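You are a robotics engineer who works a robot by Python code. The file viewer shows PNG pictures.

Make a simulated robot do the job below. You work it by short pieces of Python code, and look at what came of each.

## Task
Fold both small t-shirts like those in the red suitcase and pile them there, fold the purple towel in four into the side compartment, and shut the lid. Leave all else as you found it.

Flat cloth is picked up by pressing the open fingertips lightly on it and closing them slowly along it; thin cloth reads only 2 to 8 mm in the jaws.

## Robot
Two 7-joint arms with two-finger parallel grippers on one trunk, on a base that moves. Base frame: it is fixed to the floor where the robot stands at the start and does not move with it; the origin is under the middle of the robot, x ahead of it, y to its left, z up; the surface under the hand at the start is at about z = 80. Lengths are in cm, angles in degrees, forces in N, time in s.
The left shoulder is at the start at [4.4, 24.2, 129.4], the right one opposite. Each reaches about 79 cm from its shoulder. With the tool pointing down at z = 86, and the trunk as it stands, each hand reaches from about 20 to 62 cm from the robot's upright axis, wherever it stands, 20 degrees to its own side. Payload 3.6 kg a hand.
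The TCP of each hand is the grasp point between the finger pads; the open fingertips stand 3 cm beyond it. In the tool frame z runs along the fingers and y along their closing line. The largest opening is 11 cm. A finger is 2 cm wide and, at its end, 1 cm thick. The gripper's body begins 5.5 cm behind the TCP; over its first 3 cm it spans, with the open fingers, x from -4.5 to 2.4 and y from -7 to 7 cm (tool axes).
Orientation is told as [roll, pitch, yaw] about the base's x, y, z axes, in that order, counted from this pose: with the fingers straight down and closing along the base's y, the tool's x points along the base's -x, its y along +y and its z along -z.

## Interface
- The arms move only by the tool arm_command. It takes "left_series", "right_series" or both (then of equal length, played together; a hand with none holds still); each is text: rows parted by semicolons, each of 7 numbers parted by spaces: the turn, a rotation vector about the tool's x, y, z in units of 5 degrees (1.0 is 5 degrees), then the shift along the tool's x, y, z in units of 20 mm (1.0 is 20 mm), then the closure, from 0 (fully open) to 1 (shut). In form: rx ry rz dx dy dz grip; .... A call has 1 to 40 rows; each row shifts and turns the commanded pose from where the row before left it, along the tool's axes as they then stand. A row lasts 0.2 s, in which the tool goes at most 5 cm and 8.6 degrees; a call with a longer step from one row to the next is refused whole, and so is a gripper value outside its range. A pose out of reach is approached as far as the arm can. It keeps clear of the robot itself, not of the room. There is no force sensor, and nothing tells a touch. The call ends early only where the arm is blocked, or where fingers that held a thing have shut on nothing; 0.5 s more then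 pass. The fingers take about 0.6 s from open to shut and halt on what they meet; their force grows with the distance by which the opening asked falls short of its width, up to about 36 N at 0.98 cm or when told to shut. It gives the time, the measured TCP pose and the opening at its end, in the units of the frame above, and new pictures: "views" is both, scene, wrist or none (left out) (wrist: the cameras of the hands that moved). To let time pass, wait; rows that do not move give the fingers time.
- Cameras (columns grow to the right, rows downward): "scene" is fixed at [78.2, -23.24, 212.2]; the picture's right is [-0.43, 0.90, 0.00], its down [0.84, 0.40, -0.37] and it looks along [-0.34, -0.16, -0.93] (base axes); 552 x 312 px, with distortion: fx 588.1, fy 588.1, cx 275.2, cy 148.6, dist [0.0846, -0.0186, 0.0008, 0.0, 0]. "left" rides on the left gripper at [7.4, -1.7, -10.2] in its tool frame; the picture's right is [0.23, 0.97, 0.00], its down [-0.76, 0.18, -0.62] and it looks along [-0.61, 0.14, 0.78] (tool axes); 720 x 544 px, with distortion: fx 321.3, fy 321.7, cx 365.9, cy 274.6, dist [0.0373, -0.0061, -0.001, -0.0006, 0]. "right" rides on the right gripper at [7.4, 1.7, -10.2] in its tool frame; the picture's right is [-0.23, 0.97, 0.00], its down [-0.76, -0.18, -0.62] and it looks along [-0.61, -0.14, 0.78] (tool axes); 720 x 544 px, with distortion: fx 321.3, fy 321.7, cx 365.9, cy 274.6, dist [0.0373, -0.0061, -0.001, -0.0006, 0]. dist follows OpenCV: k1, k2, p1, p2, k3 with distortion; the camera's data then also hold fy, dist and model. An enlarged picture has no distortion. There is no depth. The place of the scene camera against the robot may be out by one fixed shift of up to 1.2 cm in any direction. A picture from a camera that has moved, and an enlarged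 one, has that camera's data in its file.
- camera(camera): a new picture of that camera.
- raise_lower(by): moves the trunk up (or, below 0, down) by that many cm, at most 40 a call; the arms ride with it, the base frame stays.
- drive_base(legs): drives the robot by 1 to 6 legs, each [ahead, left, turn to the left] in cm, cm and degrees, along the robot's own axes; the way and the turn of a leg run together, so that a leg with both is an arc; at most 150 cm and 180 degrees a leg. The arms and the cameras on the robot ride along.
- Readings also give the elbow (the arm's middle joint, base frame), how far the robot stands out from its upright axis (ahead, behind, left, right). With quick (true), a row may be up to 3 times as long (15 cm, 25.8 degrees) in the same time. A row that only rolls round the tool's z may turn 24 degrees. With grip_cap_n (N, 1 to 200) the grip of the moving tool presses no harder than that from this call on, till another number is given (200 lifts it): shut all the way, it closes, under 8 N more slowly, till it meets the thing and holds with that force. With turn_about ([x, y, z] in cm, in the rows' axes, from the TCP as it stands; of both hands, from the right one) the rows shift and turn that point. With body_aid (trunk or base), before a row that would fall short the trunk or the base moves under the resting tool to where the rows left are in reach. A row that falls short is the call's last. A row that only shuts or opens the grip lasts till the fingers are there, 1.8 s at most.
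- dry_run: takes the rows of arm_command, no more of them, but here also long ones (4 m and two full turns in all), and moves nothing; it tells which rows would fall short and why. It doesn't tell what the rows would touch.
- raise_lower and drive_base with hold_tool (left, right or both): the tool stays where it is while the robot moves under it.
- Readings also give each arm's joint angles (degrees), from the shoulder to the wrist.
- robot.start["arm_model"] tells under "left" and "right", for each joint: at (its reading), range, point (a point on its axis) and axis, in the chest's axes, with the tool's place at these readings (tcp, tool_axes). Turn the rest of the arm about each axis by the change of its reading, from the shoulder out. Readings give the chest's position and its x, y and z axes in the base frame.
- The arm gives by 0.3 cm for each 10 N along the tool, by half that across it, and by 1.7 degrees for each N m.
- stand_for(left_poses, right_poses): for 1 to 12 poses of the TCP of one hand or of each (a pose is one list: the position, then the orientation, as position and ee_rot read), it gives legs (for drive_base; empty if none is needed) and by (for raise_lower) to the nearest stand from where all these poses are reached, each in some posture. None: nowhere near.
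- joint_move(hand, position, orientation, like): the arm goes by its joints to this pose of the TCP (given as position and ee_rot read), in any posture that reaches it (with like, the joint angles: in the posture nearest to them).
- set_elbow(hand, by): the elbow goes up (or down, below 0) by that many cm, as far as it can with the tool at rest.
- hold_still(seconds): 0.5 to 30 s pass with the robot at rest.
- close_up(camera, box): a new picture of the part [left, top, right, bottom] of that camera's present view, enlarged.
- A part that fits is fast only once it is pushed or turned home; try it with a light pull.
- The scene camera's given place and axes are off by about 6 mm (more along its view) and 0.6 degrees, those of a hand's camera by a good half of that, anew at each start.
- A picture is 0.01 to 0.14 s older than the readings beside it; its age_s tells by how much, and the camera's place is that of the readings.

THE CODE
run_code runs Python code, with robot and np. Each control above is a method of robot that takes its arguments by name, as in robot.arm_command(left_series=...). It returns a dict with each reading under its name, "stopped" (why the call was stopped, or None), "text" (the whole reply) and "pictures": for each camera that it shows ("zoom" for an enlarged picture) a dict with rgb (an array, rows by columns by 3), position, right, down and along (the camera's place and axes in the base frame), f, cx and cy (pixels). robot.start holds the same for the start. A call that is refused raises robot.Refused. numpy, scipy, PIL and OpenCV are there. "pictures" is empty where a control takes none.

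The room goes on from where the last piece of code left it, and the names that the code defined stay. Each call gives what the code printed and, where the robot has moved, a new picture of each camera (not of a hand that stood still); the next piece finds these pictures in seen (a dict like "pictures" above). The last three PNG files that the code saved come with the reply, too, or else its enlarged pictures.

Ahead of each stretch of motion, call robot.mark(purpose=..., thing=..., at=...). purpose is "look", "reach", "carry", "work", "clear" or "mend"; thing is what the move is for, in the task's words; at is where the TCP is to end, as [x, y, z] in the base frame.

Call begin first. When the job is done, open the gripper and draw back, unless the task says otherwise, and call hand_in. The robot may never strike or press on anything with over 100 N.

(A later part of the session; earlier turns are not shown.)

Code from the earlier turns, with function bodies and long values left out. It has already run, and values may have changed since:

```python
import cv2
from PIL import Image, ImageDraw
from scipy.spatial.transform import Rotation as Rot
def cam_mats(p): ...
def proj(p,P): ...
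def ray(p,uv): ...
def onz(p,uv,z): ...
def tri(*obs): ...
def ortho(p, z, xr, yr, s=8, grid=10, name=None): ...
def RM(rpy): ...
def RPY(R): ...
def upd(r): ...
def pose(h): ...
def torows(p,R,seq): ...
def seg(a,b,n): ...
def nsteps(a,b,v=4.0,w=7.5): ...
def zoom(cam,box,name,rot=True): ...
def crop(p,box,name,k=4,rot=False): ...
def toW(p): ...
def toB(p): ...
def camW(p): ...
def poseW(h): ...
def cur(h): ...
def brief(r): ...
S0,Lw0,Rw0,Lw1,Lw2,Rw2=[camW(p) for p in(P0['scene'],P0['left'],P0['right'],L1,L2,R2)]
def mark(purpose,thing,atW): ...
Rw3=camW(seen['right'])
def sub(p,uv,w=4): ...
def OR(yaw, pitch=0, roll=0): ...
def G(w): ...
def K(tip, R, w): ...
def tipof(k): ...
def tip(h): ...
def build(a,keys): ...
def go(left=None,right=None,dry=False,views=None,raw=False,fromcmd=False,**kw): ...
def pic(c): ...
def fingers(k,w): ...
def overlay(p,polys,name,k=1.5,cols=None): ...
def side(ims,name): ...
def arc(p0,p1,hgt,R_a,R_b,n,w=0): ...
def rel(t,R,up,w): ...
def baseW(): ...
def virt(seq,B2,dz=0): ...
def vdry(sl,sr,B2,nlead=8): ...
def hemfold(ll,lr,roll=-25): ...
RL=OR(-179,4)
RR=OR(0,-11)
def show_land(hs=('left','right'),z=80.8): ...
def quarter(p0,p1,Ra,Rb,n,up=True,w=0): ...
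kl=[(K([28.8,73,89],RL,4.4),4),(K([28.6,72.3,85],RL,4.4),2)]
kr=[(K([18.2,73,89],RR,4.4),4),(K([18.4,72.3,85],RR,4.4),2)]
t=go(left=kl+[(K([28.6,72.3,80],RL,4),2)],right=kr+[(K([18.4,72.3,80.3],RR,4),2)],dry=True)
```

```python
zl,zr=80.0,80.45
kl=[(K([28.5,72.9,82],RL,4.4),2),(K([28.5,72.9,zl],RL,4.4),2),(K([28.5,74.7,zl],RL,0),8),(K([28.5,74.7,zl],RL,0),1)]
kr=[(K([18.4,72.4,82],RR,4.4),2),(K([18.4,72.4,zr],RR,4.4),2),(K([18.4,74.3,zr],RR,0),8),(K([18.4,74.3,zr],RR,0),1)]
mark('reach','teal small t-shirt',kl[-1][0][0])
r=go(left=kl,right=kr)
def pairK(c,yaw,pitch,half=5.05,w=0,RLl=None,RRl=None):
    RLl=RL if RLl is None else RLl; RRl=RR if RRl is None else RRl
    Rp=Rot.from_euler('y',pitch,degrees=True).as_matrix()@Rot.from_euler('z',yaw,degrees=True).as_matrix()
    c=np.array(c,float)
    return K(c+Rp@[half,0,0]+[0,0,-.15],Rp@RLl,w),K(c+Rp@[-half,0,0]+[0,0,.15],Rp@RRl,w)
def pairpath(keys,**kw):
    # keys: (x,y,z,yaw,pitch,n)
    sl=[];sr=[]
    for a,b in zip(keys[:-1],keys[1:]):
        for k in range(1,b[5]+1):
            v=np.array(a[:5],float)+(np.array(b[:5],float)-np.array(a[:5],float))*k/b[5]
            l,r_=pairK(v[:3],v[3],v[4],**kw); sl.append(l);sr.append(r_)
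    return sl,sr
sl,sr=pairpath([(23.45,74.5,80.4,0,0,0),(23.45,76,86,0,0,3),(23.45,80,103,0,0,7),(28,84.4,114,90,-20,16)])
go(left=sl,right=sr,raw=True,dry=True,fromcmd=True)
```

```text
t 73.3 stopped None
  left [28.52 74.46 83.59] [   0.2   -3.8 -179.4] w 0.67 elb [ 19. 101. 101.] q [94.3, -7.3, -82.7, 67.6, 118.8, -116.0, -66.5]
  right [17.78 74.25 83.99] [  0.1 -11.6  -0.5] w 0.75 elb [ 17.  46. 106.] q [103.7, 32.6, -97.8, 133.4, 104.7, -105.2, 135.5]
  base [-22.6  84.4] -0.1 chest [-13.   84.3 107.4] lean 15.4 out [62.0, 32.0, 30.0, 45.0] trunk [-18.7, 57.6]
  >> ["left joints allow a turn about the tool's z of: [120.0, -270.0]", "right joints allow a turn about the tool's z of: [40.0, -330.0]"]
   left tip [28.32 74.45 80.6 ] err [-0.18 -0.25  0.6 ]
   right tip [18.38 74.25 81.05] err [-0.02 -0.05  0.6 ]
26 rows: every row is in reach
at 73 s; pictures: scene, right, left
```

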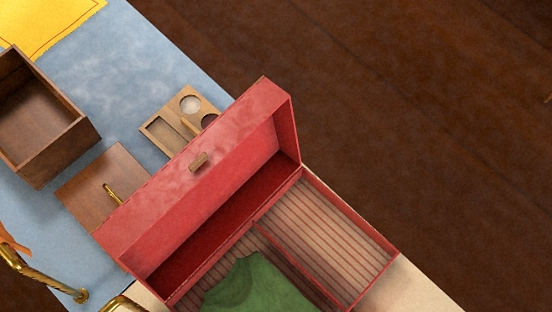

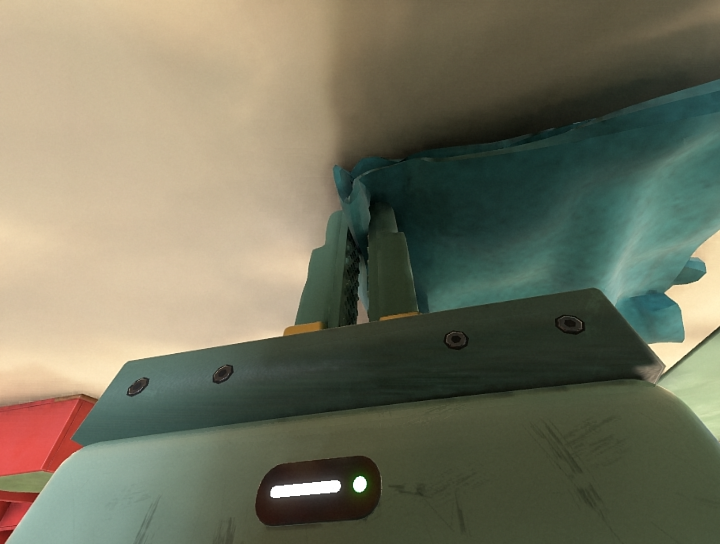

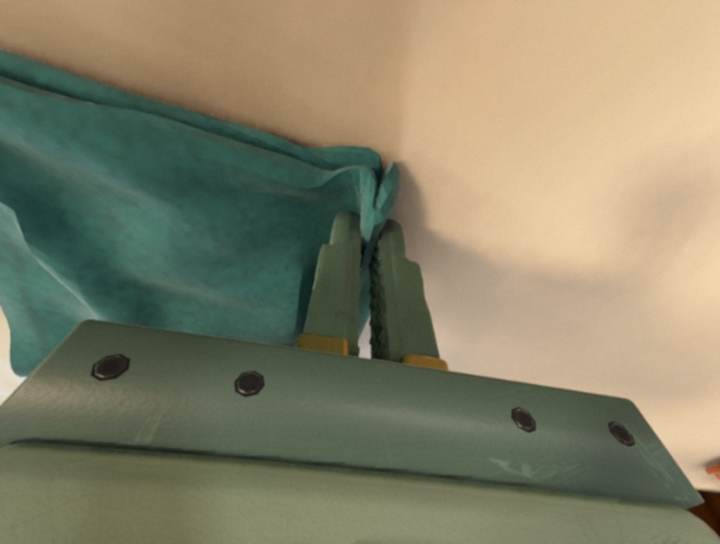

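```python
mark('carry','teal small t-shirt',[39,31.7,91])
r=go(left=sl,right=sr,raw=True,fromcmd=True)
```

```text
t 78.9 stopped None
  left [ 26.96  89.66 116.58] [ 20.   -4.2 -90.7] w 0.64 elb [ 10. 117. 128.] q [151.1, 22.2, -95.9, 94.3, 149.4, -107.2, 16.5]
  right [ 26.84  78.74 116.89] [-20.5 -10.   93.7] w 0.69 elb [ 17.  51. 119.] q [125.4, 20.8, -61.7, 96.4, 147.9, -137.3, 39.1]
  base [-22.6  84.4] -0.1 chest [-12.9  84.3 107.5] lean 15.4 out [53.0, 32.0, 39.0, 40.0] trunk [-18.7, 57.6]
  >> ["left joints allow a turn about the tool's z of: [230.0, -170.0]", "right joints allow a turn about the tool's z of: [180.0, -230.0]"]
   left tip [ 27.98  89.44 113.77] err [-0.02 -0.01 -0.08]
   right tip [ 27.86  79.29 114.12] err [-0.14 -0.06 -0.03]
at 79 s; pictures: scene, right, left
```

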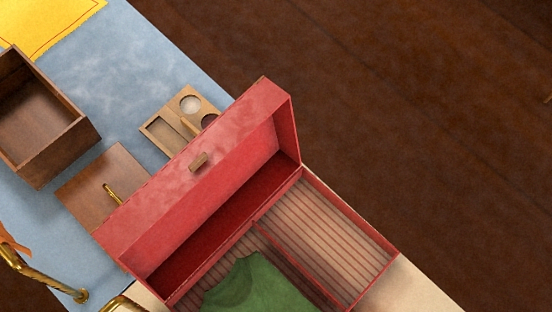

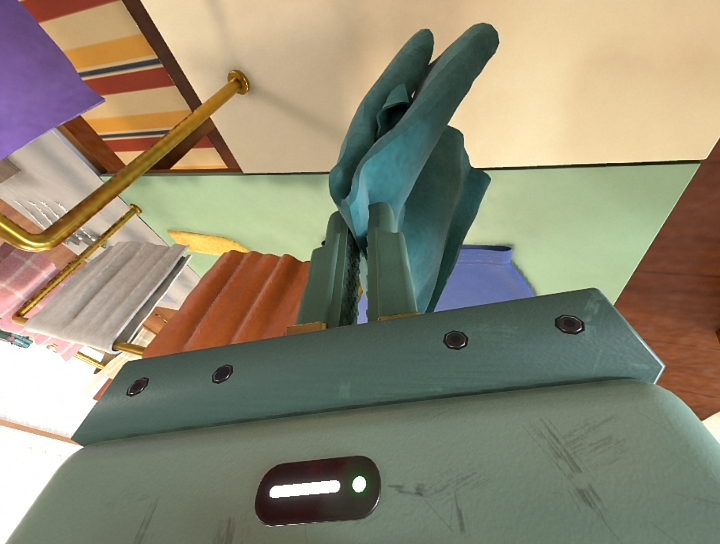

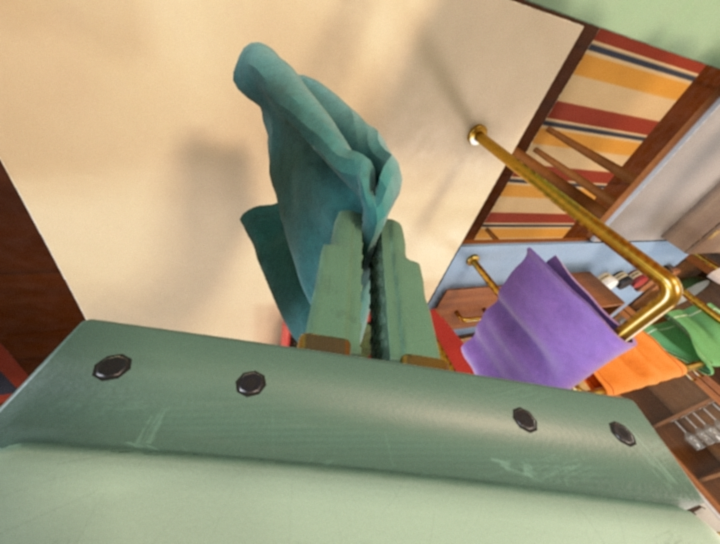

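```python
LwT=camW(seen['left']); RwT=camW(seen['right'])
r=upd(robot.drive_base(legs=[[0,-52.6,0]])); brief(r); print(tip('left'),tip('right'))
```

```text
t 85.1 stopped None
  left [ 26.79  37.33 116.57] [ 20.   -4.1 -90.8] w 0.64 elb [ 10.  65. 128.] q [151.1, 22.2, -95.9, 94.3, 149.5, -107.3, 16.4]
  right [ 26.73  26.41 116.92] [-20.5 -10.2  93.6] w 0.69 elb [ 17.  -1. 119.] q [125.4, 20.8, -61.7, 96.3, 147.8, -137.3, 39.2]
  base [-23.   32.1] -0.1 chest [-13.   31.9 107.5] lean 15.4 out [53.0, 32.0, 39.0, 40.0] trunk [-18.8, 57.5]
[ 27.81  37.12 113.76] [ 27.75  26.97 114.15]
at 85 s; pictures: scene, right, left
```

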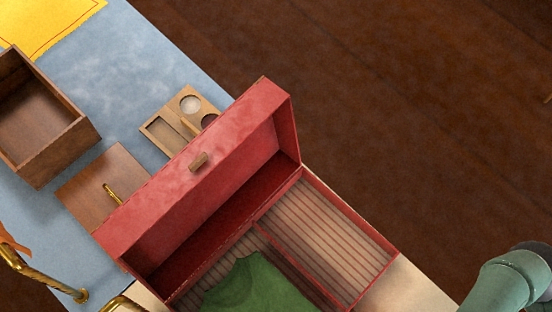

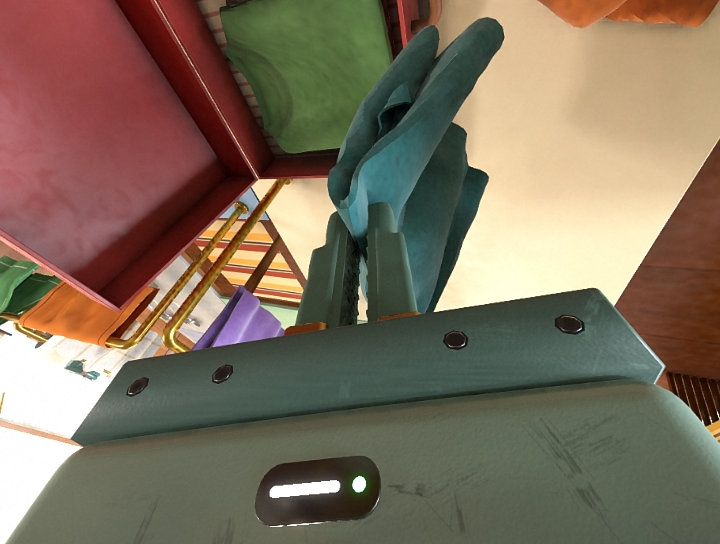

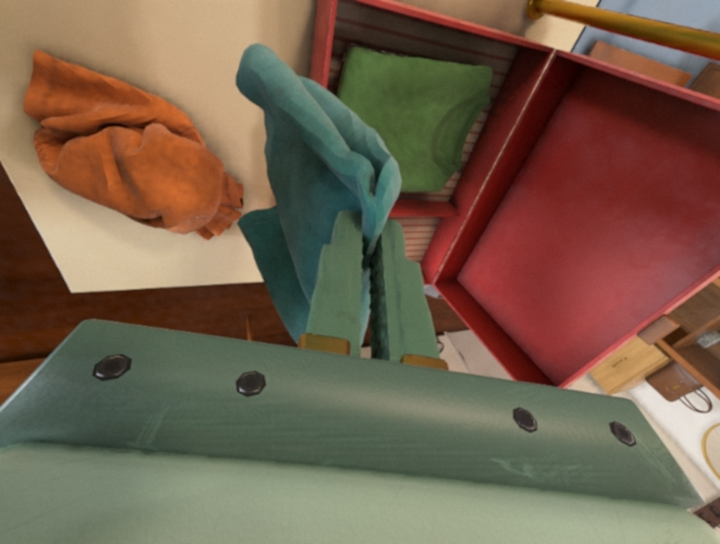

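```python
Lw9=camW(seen['left']); Rw9=camW(seen['right'])
print('hem corner left',tri((Lw9,(252,44)),(Rw9,(487,172))))
print('hem corner right',tri((Lw9,(241,216)),(Rw9,(495,20))))
print('pile far-left collar corner',tri((Lw9,(492,66)),(Rw9,(285,152))))
side([ortho(Lw9,84,(25,70),(0,50),12,grid=5),ortho(Rw9,84,(25,70),(0,50),12,grid=5)],'o1.png')
```

```text
hem corner left (array([24.06, 39.08, 92.62]), [0.53, 0.53])
hem corner right (array([23.38, 25.05, 95.87]), [0.18, 0.18])
pile far-left collar corner (array([54.66, 40.53, 83.94]), [0.15, 0.15])
at 85 s; pictures: o1.png
```

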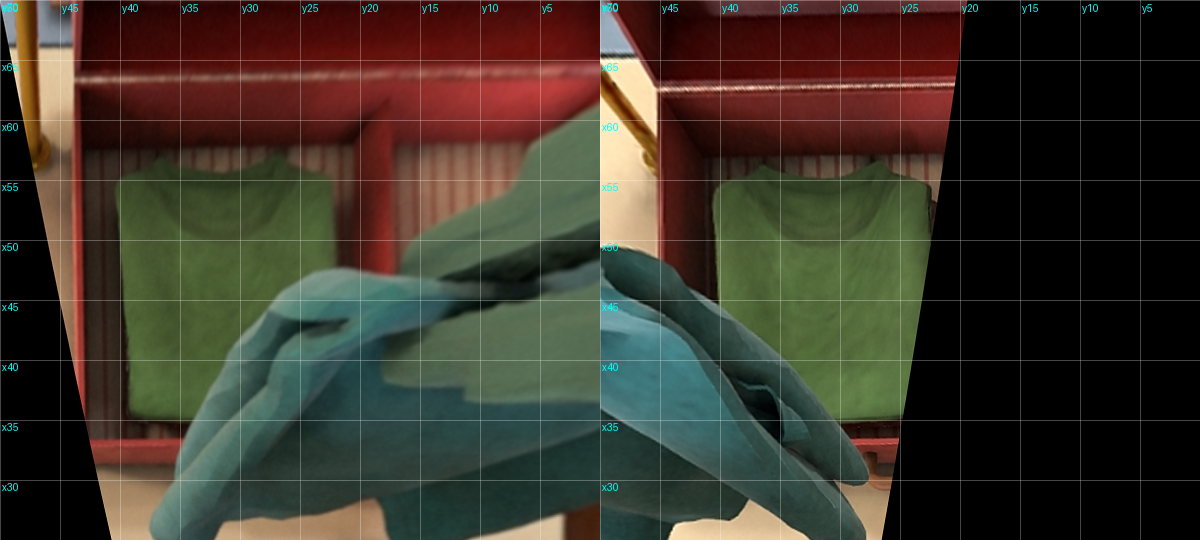

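```python
c0=(tip('left')+tip('right'))/2; print(c0)
for X,pit in[(58,-50),(60,-50),(60,-55),(62,-60)]:
    sl,sr=pairpath([(c0[0],c0[1],c0[2],90,-20,0),(45,31.4,113,90,-38,7),(X,31.4,108.5,90,pit,7),(X,31.4,106,90,pit,2)])
    print(X,pit,end=' ');go(left=sl,right=sr,raw=True,dry=True)
```

```text
[ 27.78  32.04 113.96]
58 -50 16 rows: every row is in reach
60 -50 16 rows: every row is in reach
60 -55 16 rows: every row is in reach
62 -60 16 rows: every row is in reach
at 88 s; pictures: scene
```

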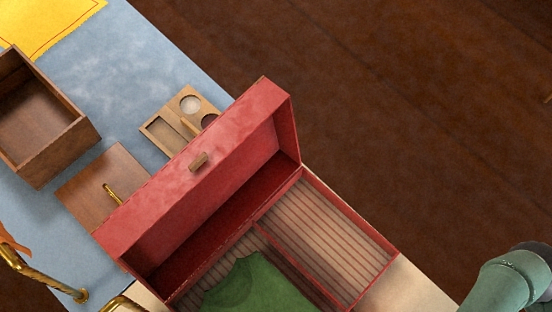

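```python
sl,sr=pairpath([(c0[0],c0[1],c0[2],90,-20,0),(32,31.8,114,90,-24,2),(46,31.4,113,90,-38,5),(55,31.4,110,90,-47,4),(58,31.4,108.5,90,-50,3)])
r=go(left=sl,right=sr,raw=True)
Lw=pic('left');Rw=pic('right')
```

```text
t 93.3 stopped None
  left [ 55.64  36.79 110.23] [ 49.9  -3.2 -92.4] w 0.62 elb [ 19.  56. 117.] q [123.4, 4.3, -93.8, 47.0, 92.3, -72.7, -21.4]
  right [ 55.74  25.77 110.57] [-50.5  -6.9  98.7] w 0.67 elb [ 20.   9. 108.] q [104.0, 1.8, -43.7, 50.7, 63.3, -89.6, -34.7]
  base [-23.   32.1] -0.1 chest [-13.   32.  107.5] lean 15.4 out [82.0, 32.0, 30.0, 31.0] trunk [-18.8, 57.5]
  >> ["left joints allow a turn about the tool's z of: [150.0, -190.0]", "right joints allow a turn about the tool's z of: [230.0, -140.0]"]
   left tip [ 57.93  36.58 108.3 ] err [-0.07  0.13 -0.05]
   right tip [ 57.99  26.35 108.68] err [-0.01 -0.    0.03]
at 93 s; pictures: scene, right, left
```

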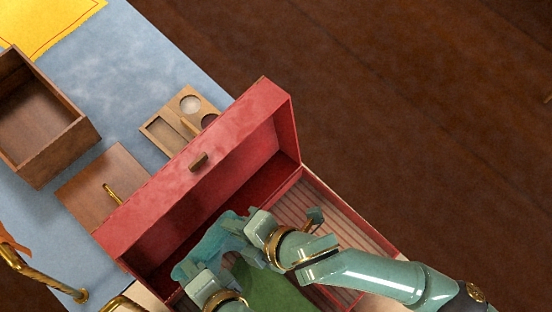

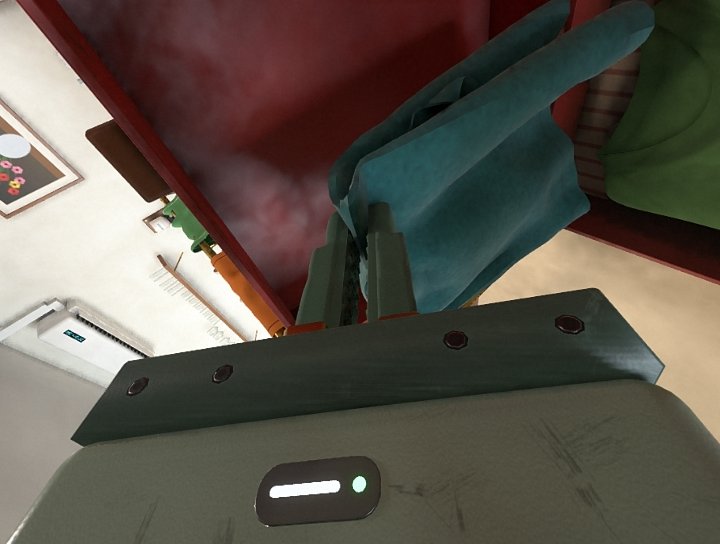

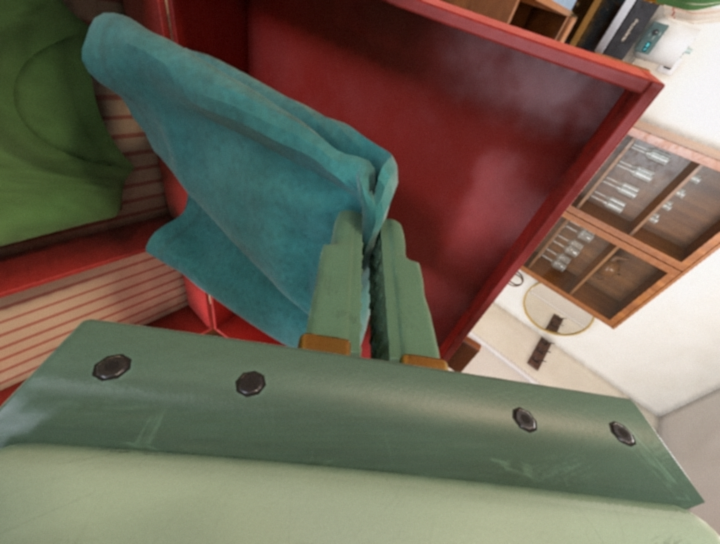

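```python
print('hem corner left',tri((Lw,(88,40)),(Rw,(590,207))))
print('hem corner right',tri((Lw,(147,249)),(Rw,(652,10))))
```

```text
hem corner left (array([54.63, 38.02, 88.72]), [0.13, 0.13])
hem corner right (array([54.47, 24.03, 90.64]), [0.22, 0.22])
at 93 s; pictures: none, as the robot has not moved
```

```python
keys=[(58,31.4,108.5,90,-50,0),(59,31.5,106,90,-52,2)]
for i,th in enumerate(np.linspace(83,172,13)):
    f=i/12; rad=20-1.0*f
    keys.append((56+rad*np.cos(np.radians(th)),31.5,84.3+rad*np.sin(np.radians(th)),90,-52+14*f,1))
sl,sr=pairpath(keys)
t=go(left=sl,right=sr,raw=True,dry=True)
if 'every row' in t:
    r=go(left=sl,right=sr,raw=True)
    Lw=pic('left');Rw=pic('right')
    side([ortho(Lw,86.5,(25,70),(10,50),12,grid=5),ortho(Rw,86.5,(25,70),(10,50),12,grid=5)],'o1.png')
```

```text
15 rows: every row is in reach
t 99.6 stopped None
  left [35.37 36.62 89.19] [ 38.4  -3.7 -91.5] w 0.62 elb [ 18.  65. 113.] q [118.4, 21.7, -110.0, 109.9, 79.2, -81.9, 32.6]
  right [35.46 25.99 89.47] [-38.8  -8.6  96.7] w 0.67 elb [14. -1. 90.] q [68.1, 20.1, -51.6, 112.9, 70.1, -117.6, 7.6]
  base [-23.   32.1] -0.1 chest [-13.   32.  107.5] lean 15.4 out [61.0, 32.0, 39.0, 40.0] trunk [-18.8, 57.5]
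  >> ["left joints allow a turn about the tool's z of: [210.0, -140.0]", "right joints allow a turn about the tool's z of: [190.0, -190.0]"]
   left tip [37.23 36.42 86.84] err [ 0.05 -0.13  0.05]
   right tip [37.29 26.56 87.16] err [0.1  0.11 0.06]
at 100 s; pictures: scene, right, left, o1.png
```

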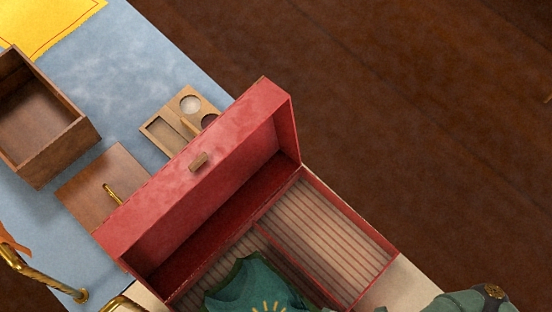

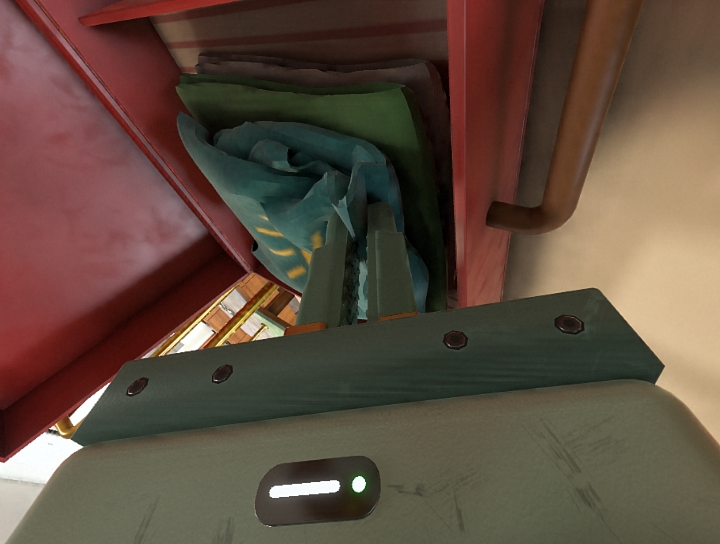

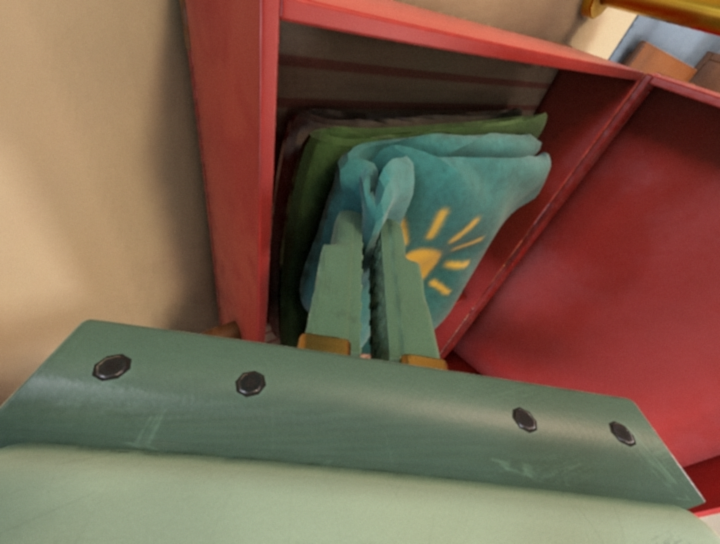

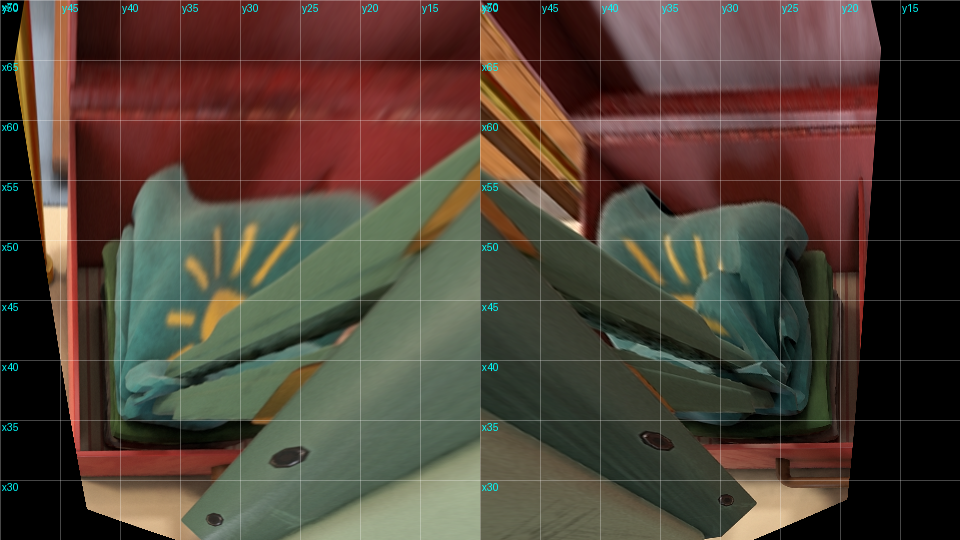

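```python
zoom('scene',[150,212,330,312],'z1.png',rot=False)
zoom('right',[160,40,470,330],'z2.png',rot=False)
zoom('left',[260,90,580,350],'z3.png',rot=False)
```

```text
at 100 s; pictures: z1.png, z2.png, z3.png
```

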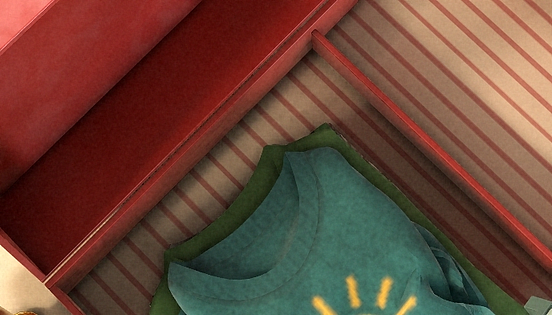

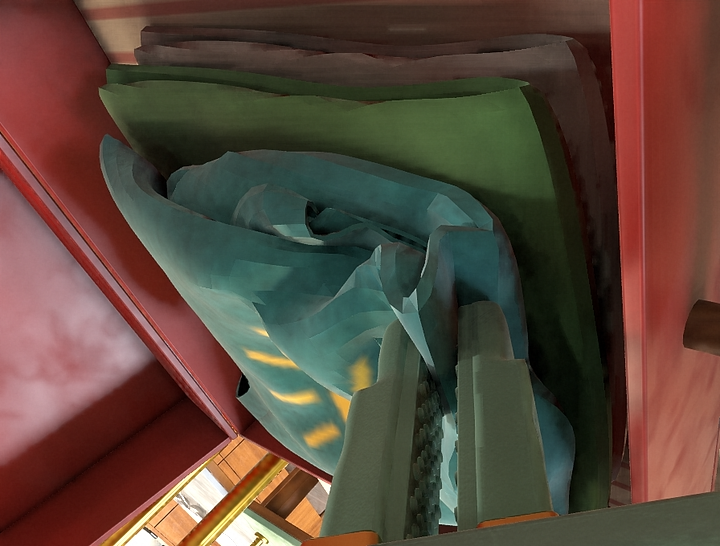

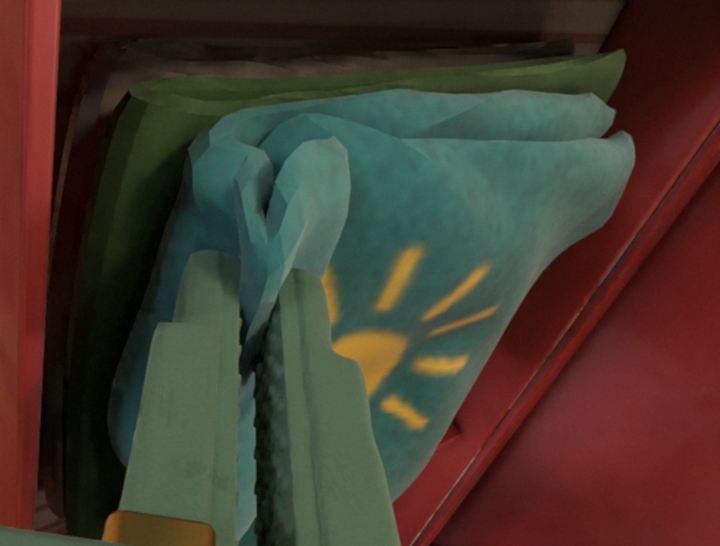

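```python
l0,r0=pairK((36.4,31.4,87.1),90,-38,half=5.4,w=0)
l1,r1=pairK((36.4,31.4,87.3),90,-38,half=5.4,w=2.6)
l2,r2=pairK((33.6,31.4,90.8),90,-38,half=5.4,w=2.8)
l3,r3=pairK((30,31.4,99),90,-25,half=8,w=4)
l4=K([26,47,108],OR(-90,-10),5); r4=K([24,14,108],OR(80,-5),5)
kl=[(l0,2),(l1,1),(l2,3),(l3,3),(l4,4)];kr=[(r0,2),(r1,1),(r2,3),(r3,3),(r4,4)]
t=go(left=kl,right=kr,dry=True)
if 'every row' in t:
    mark('clear','teal small t-shirt',l4[0])
    r=go(left=kl,right=kr)
    Lw=pic('left');Rw=pic('right')
    side([ortho(Lw,86.5,(25,70),(10,50),12,grid=5),ortho(Rw,86.5,(25,70),(10,50),12,grid=5)],'o1.png')
```

```text
13 rows: every row is in reach
t 103.3 stopped None
  left [ 25.61  47.22 110.97] [  9.8  -0.4 -90.1] w 5.09 elb [  8.  72. 126.] q [150.4, 36.4, -104.0, 104.6, 154.6, -110.1, 10.6]
  right [ 23.86  13.99 110.98] [-4.4 -1.  80.2] w 5.09 elb [ 10. -11. 121.] q [137.9, 41.3, -87.6, 105.3, 163.9, -130.5, 34.8]
  base [-23.   32.1] -0.1 chest [-13.1  32.  107.5] lean 15.4 out [52.0, 32.0, 47.0, 49.0] trunk [-18.8, 57.5]
  >> ["left joints allow a turn about the tool's z of: [210.0, -180.0]", "right joints allow a turn about the tool's z of: [160.0, -200.0]"]
   left tip [ 26.12  47.2  108.01] err [0.12 0.2  0.01]
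   right tip [ 24.09  14.   107.99] err [ 0.09  0.   -0.01]
at 103 s; pictures: scene, right, left, o1.png
```

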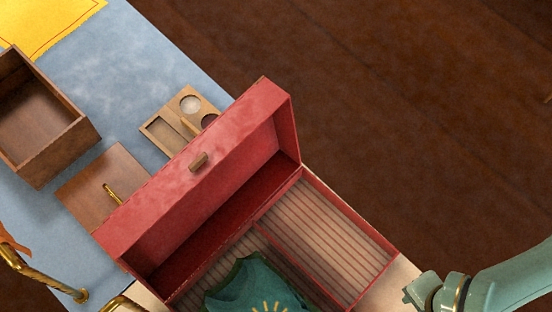

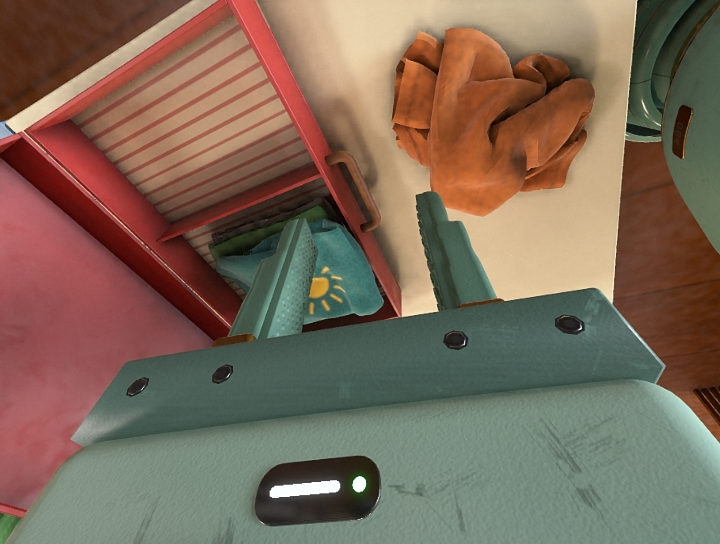

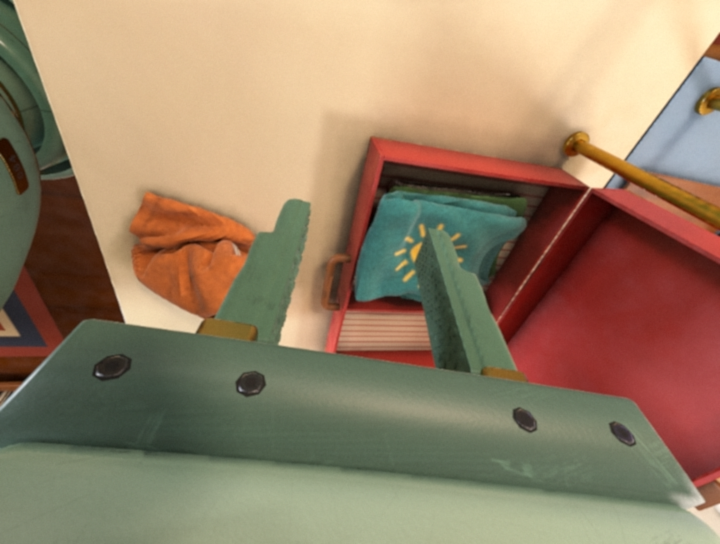

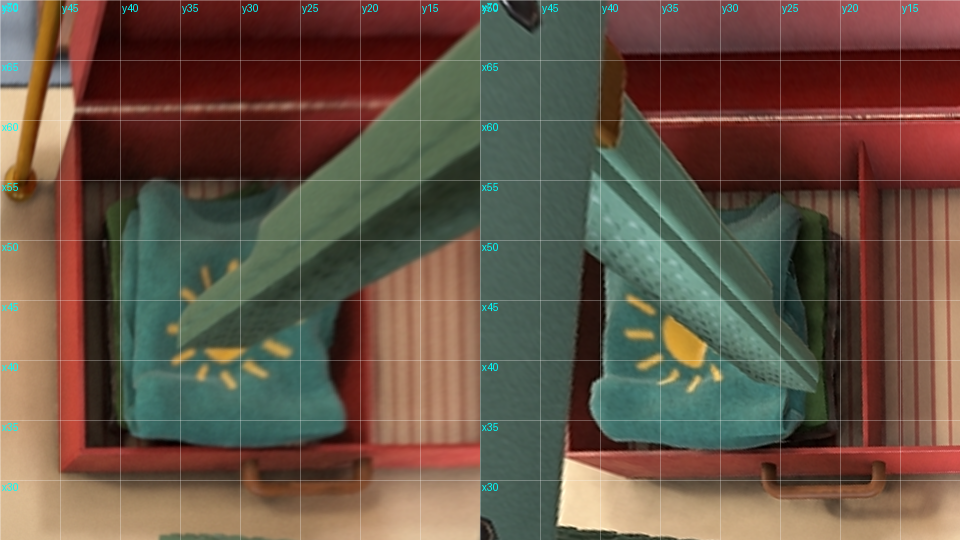

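```python
LwA=Lw;RwA=Rw
ZRA=camW(zoom('right',[380,10,610,230],'z1.png',rot=False))
ZLA=camW(zoom('left',[110,175,270,330],'z2.png',rot=False))
side([ortho(ZRA,84,(0,30),(5,38),22,grid=5),ortho(Lw9,84,(0,30),(5,38),22,grid=5)],'o1.png')
```

```text
at 103 s; pictures: z1.png, z2.png, o1.png
```

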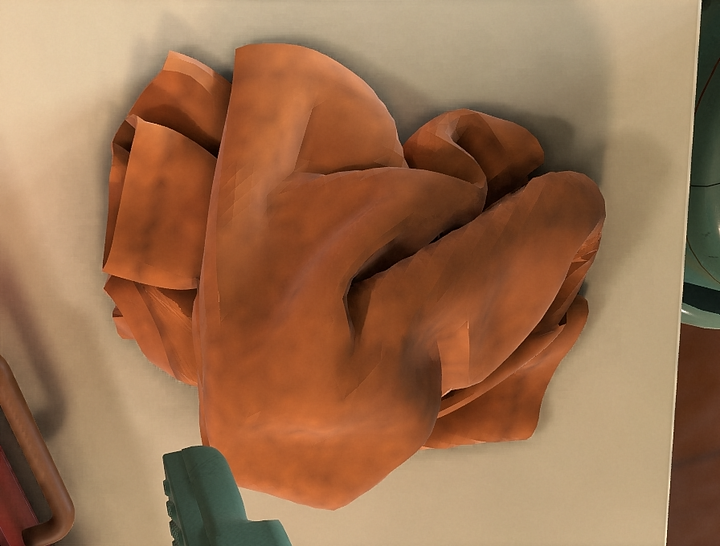

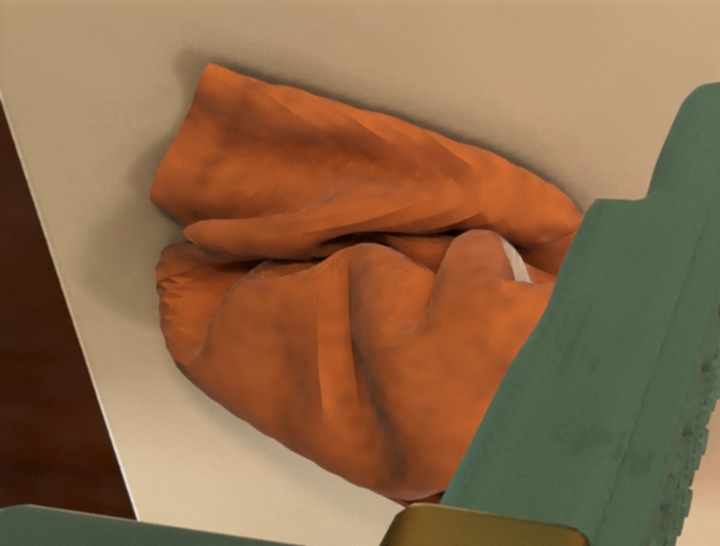

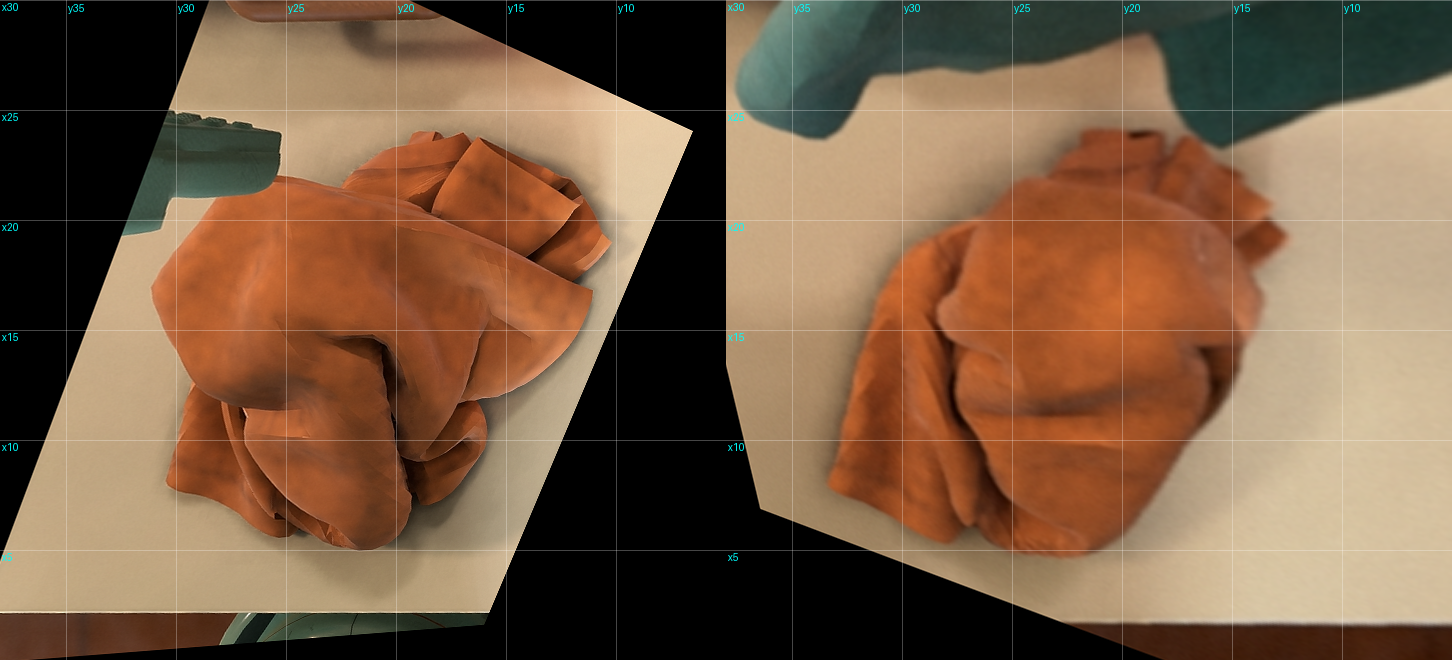

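```python
def big(p,box,k,rot=False,gamma=1.0):
    a=p['rgb'][box[1]:box[3],box[0]:box[2]].astype(np.float32)
    a=cv2.resize(a,None,fx=k,fy=k,interpolation=cv2.INTER_CUBIC)
    b=cv2.GaussianBlur(a,(0,0),k*6); a=np.clip(a+1.0*(a-b),0,255)
    im=Image.fromarray(a.astype(np.uint8)); return im.rotate(180) if rot else im
side([big(Rw3,(235,225,400,345),5,True),big(Rw2,(275,150,395,290),5,True)],'c1.png')
z=camW(robot.close_up(camera='right',box=[385,20,485,180])['pictures']['zoom']); z2=camW(robot.close_up(camera='right',box=[490,40,610,200])['pictures']['zoom'])
side([big(z,(0,0,z['rgb'].shape[1],z['rgb'].shape[0]),1.3),big(z2,(0,0,z2['rgb'].shape[1],z2['rgb'].shape[0]),1.3)],'c2.png')
z3=camW(robot.close_up(camera='left',box=[120,182,220,262])['pictures']['zoom']); big(z3,(0,0,z3['rgb'].shape[1],z3['rgb'].shape[0]),1.5).save('c3.png')
```

```text
at 103 s; pictures: c1.png, c2.png, c3.png
```

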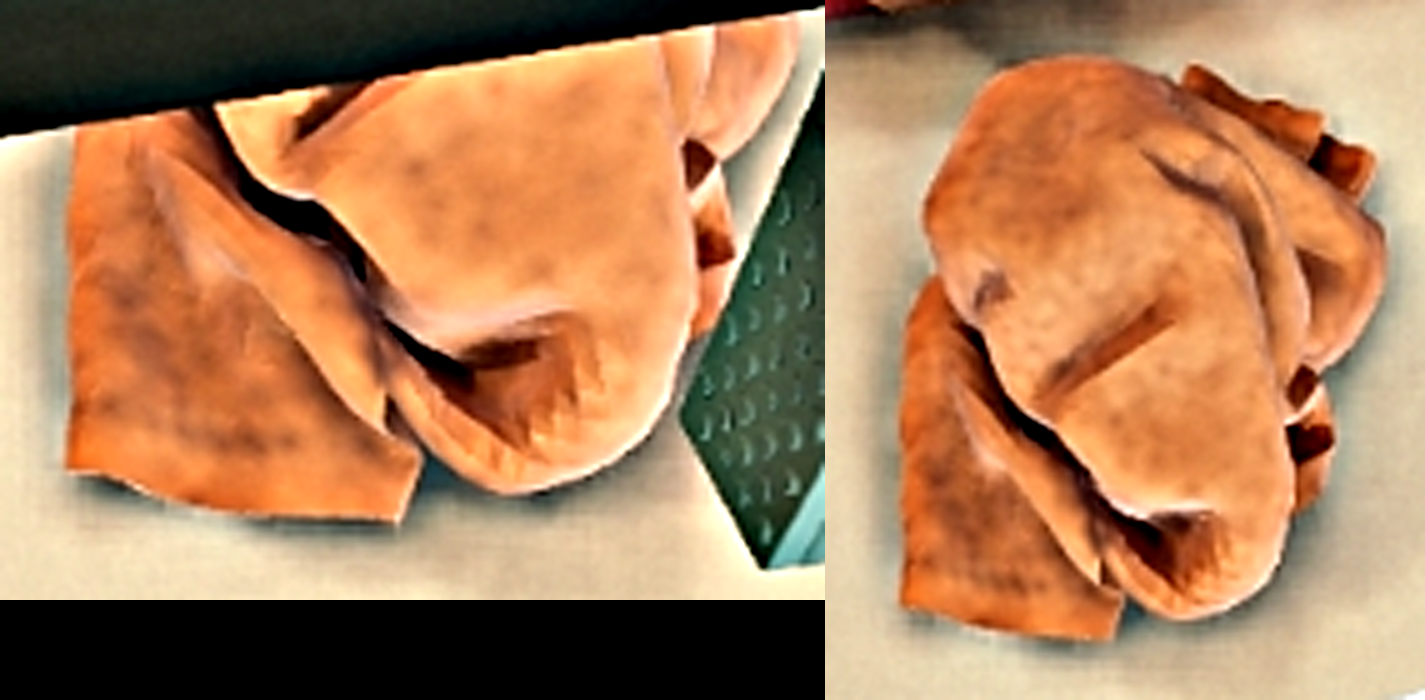

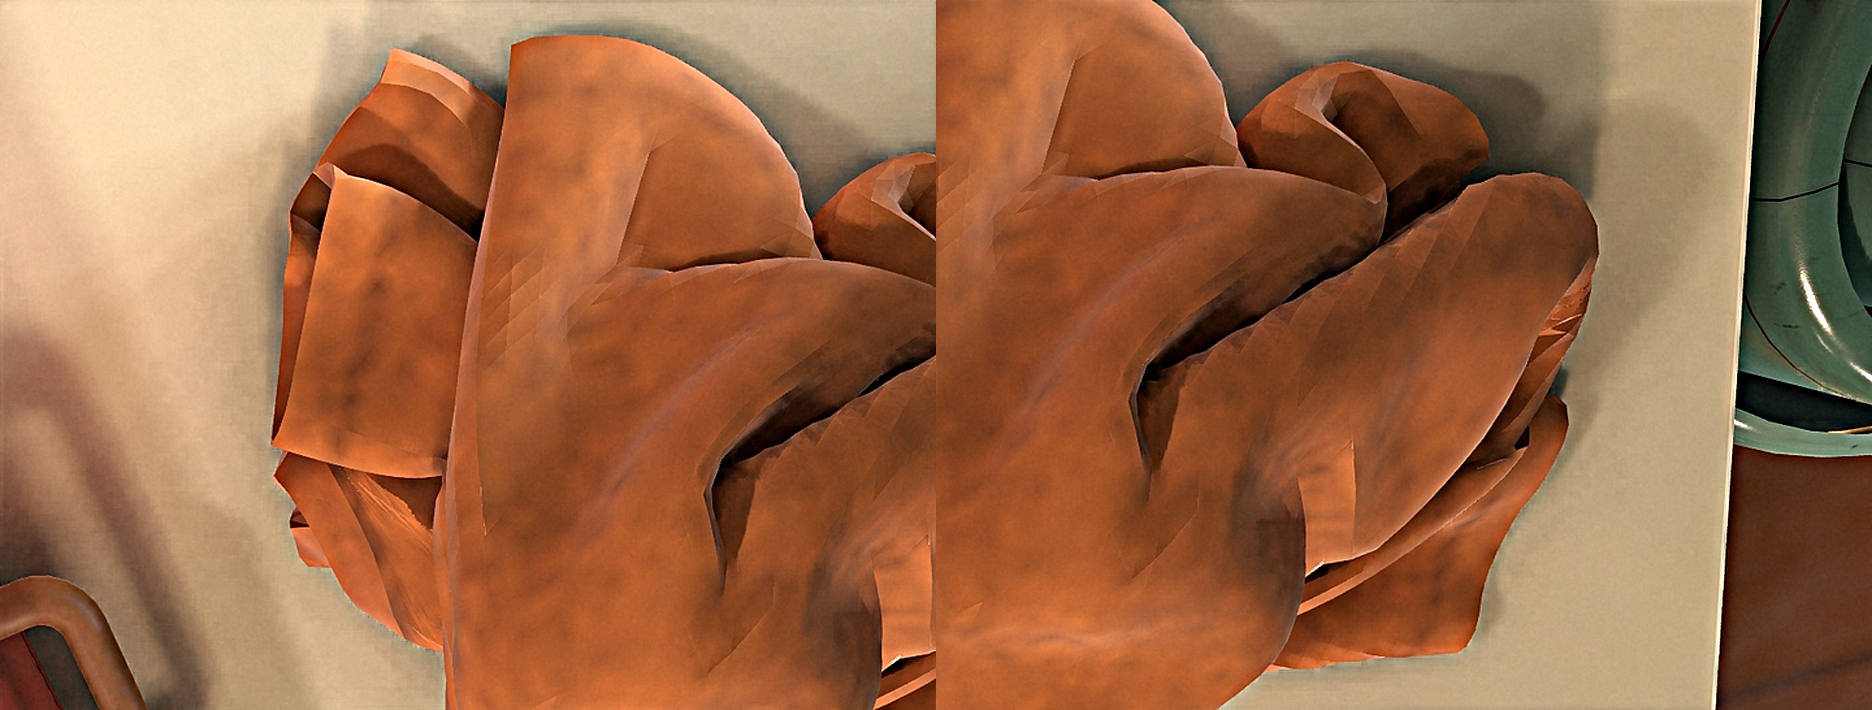

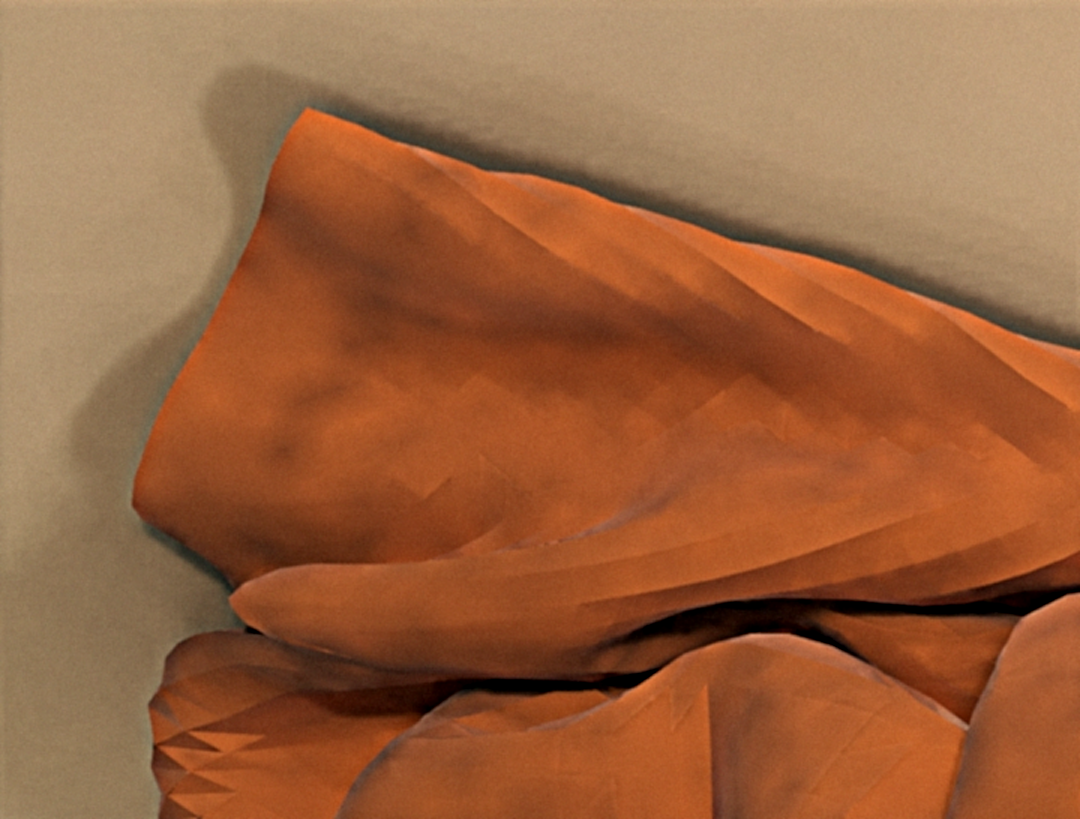

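```python
print(tri((z3,(133/1.5,500/1.5)),(Rw3,(400-400/5,345-522/5))), tri((z3,(308/1.5,108/1.5)),(Rw3,(400-65/5,345-468/5))))
mark('reach','orange small t-shirt',[6.5,29.5,84])
r=upd(robot.drive_base(legs=[[-9,34,0]])); brief(r)
```

```text
(array([ 4.1 , 26.52, 81.03]), [0.01, 0.01]) (array([ 6.99, 32.47, 81.13]), [0.05, 0.05])
t 106.2 stopped None
  left [ 16.51  81.39 110.91] [  9.8  -0.4 -89.9] w 5.09 elb [ -1. 106. 126.] q [150.4, 36.4, -104.0, 104.7, 154.5, -110.0, 10.6]
  right [ 14.78  48.26 111.  ] [-4.4 -1.  80.4] w 5.09 elb [  1.  23. 121.] q [137.9, 41.2, -87.6, 105.4, 163.9, -130.5, 34.9]
  base [-31.4  66. ] -0.1 chest [-22.1  66.1 107.5] lean 15.4 out [53.0, 30.0, 47.0, 49.0] trunk [-18.9, 57.4]
at 106 s; pictures: scene, right, left
```

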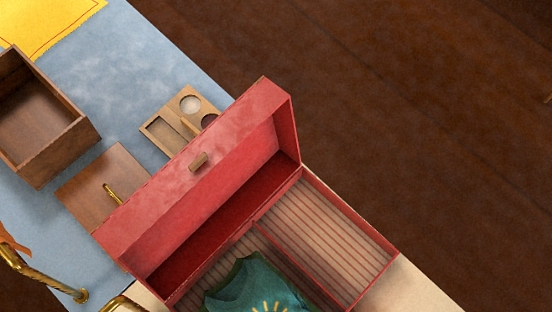

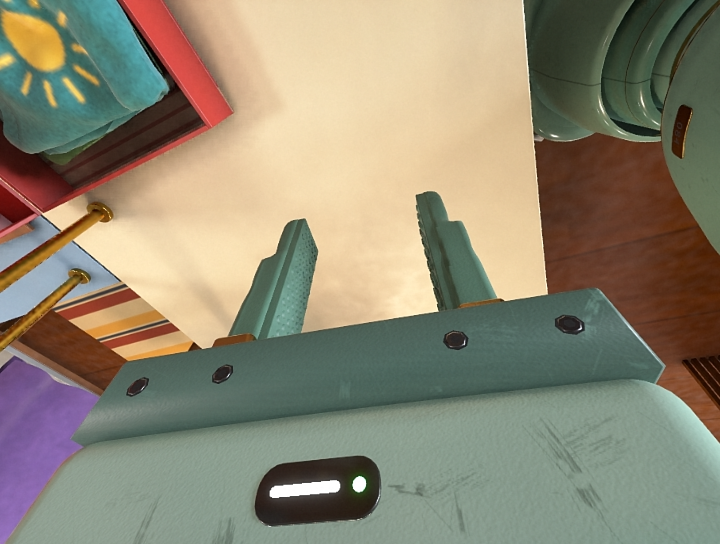

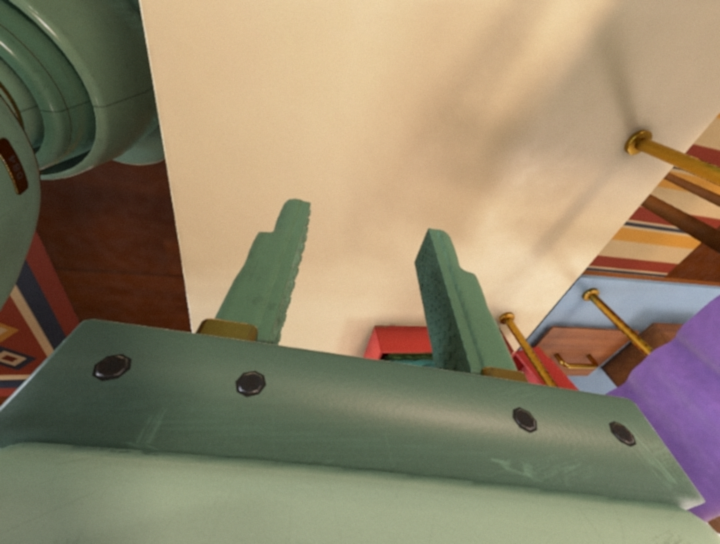

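```python
RA=OR(64)
kr=[(K([7.5,33,96],RA,4),6),(K([6.7,29.6,86.5],RA,3.8),4)]
t=go(right=kr+[(K([6.7,29.6,80],RA,3.8),2)],dry=True)
if 'every row' in t:
    r=go(right=kr); show_land(('right',),z=81); RwB=pic('right')
    ZB=camW(zoom('right',[250,90,480,290],'z1.png',rot=False))
```

```text
12 rows: every row is in reach
t 108.7 stopped None
  left [ 16.5   81.28 110.92] [  9.8  -0.4 -90. ] w 5.09 elb [ -1. 106. 126.] q [150.4, 36.4, -104.0, 104.7, 154.5, -110.0, 10.6]
  right [ 6.75 29.51 89.44] [ 0.   0.  63.8] w 3.98 elb [-15.  11. 108.] q [114.3, 86.4, -96.1, 132.4, 128.9, -112.0, 18.7]
  base [-31.4  65.9] -0.1 chest [-22.1  66.  107.5] lean 15.4 out [52.0, 30.0, 47.0, 62.0] trunk [-18.9, 57.4]
  >> ["right joints allow a turn about the tool's z of: [150.0, -190.0]"]
   right tip [ 6.75 29.51 86.44] err [ 0.05 -0.09 -0.06]
at 109 s; pictures: scene, right, c2.png, z1.png
```

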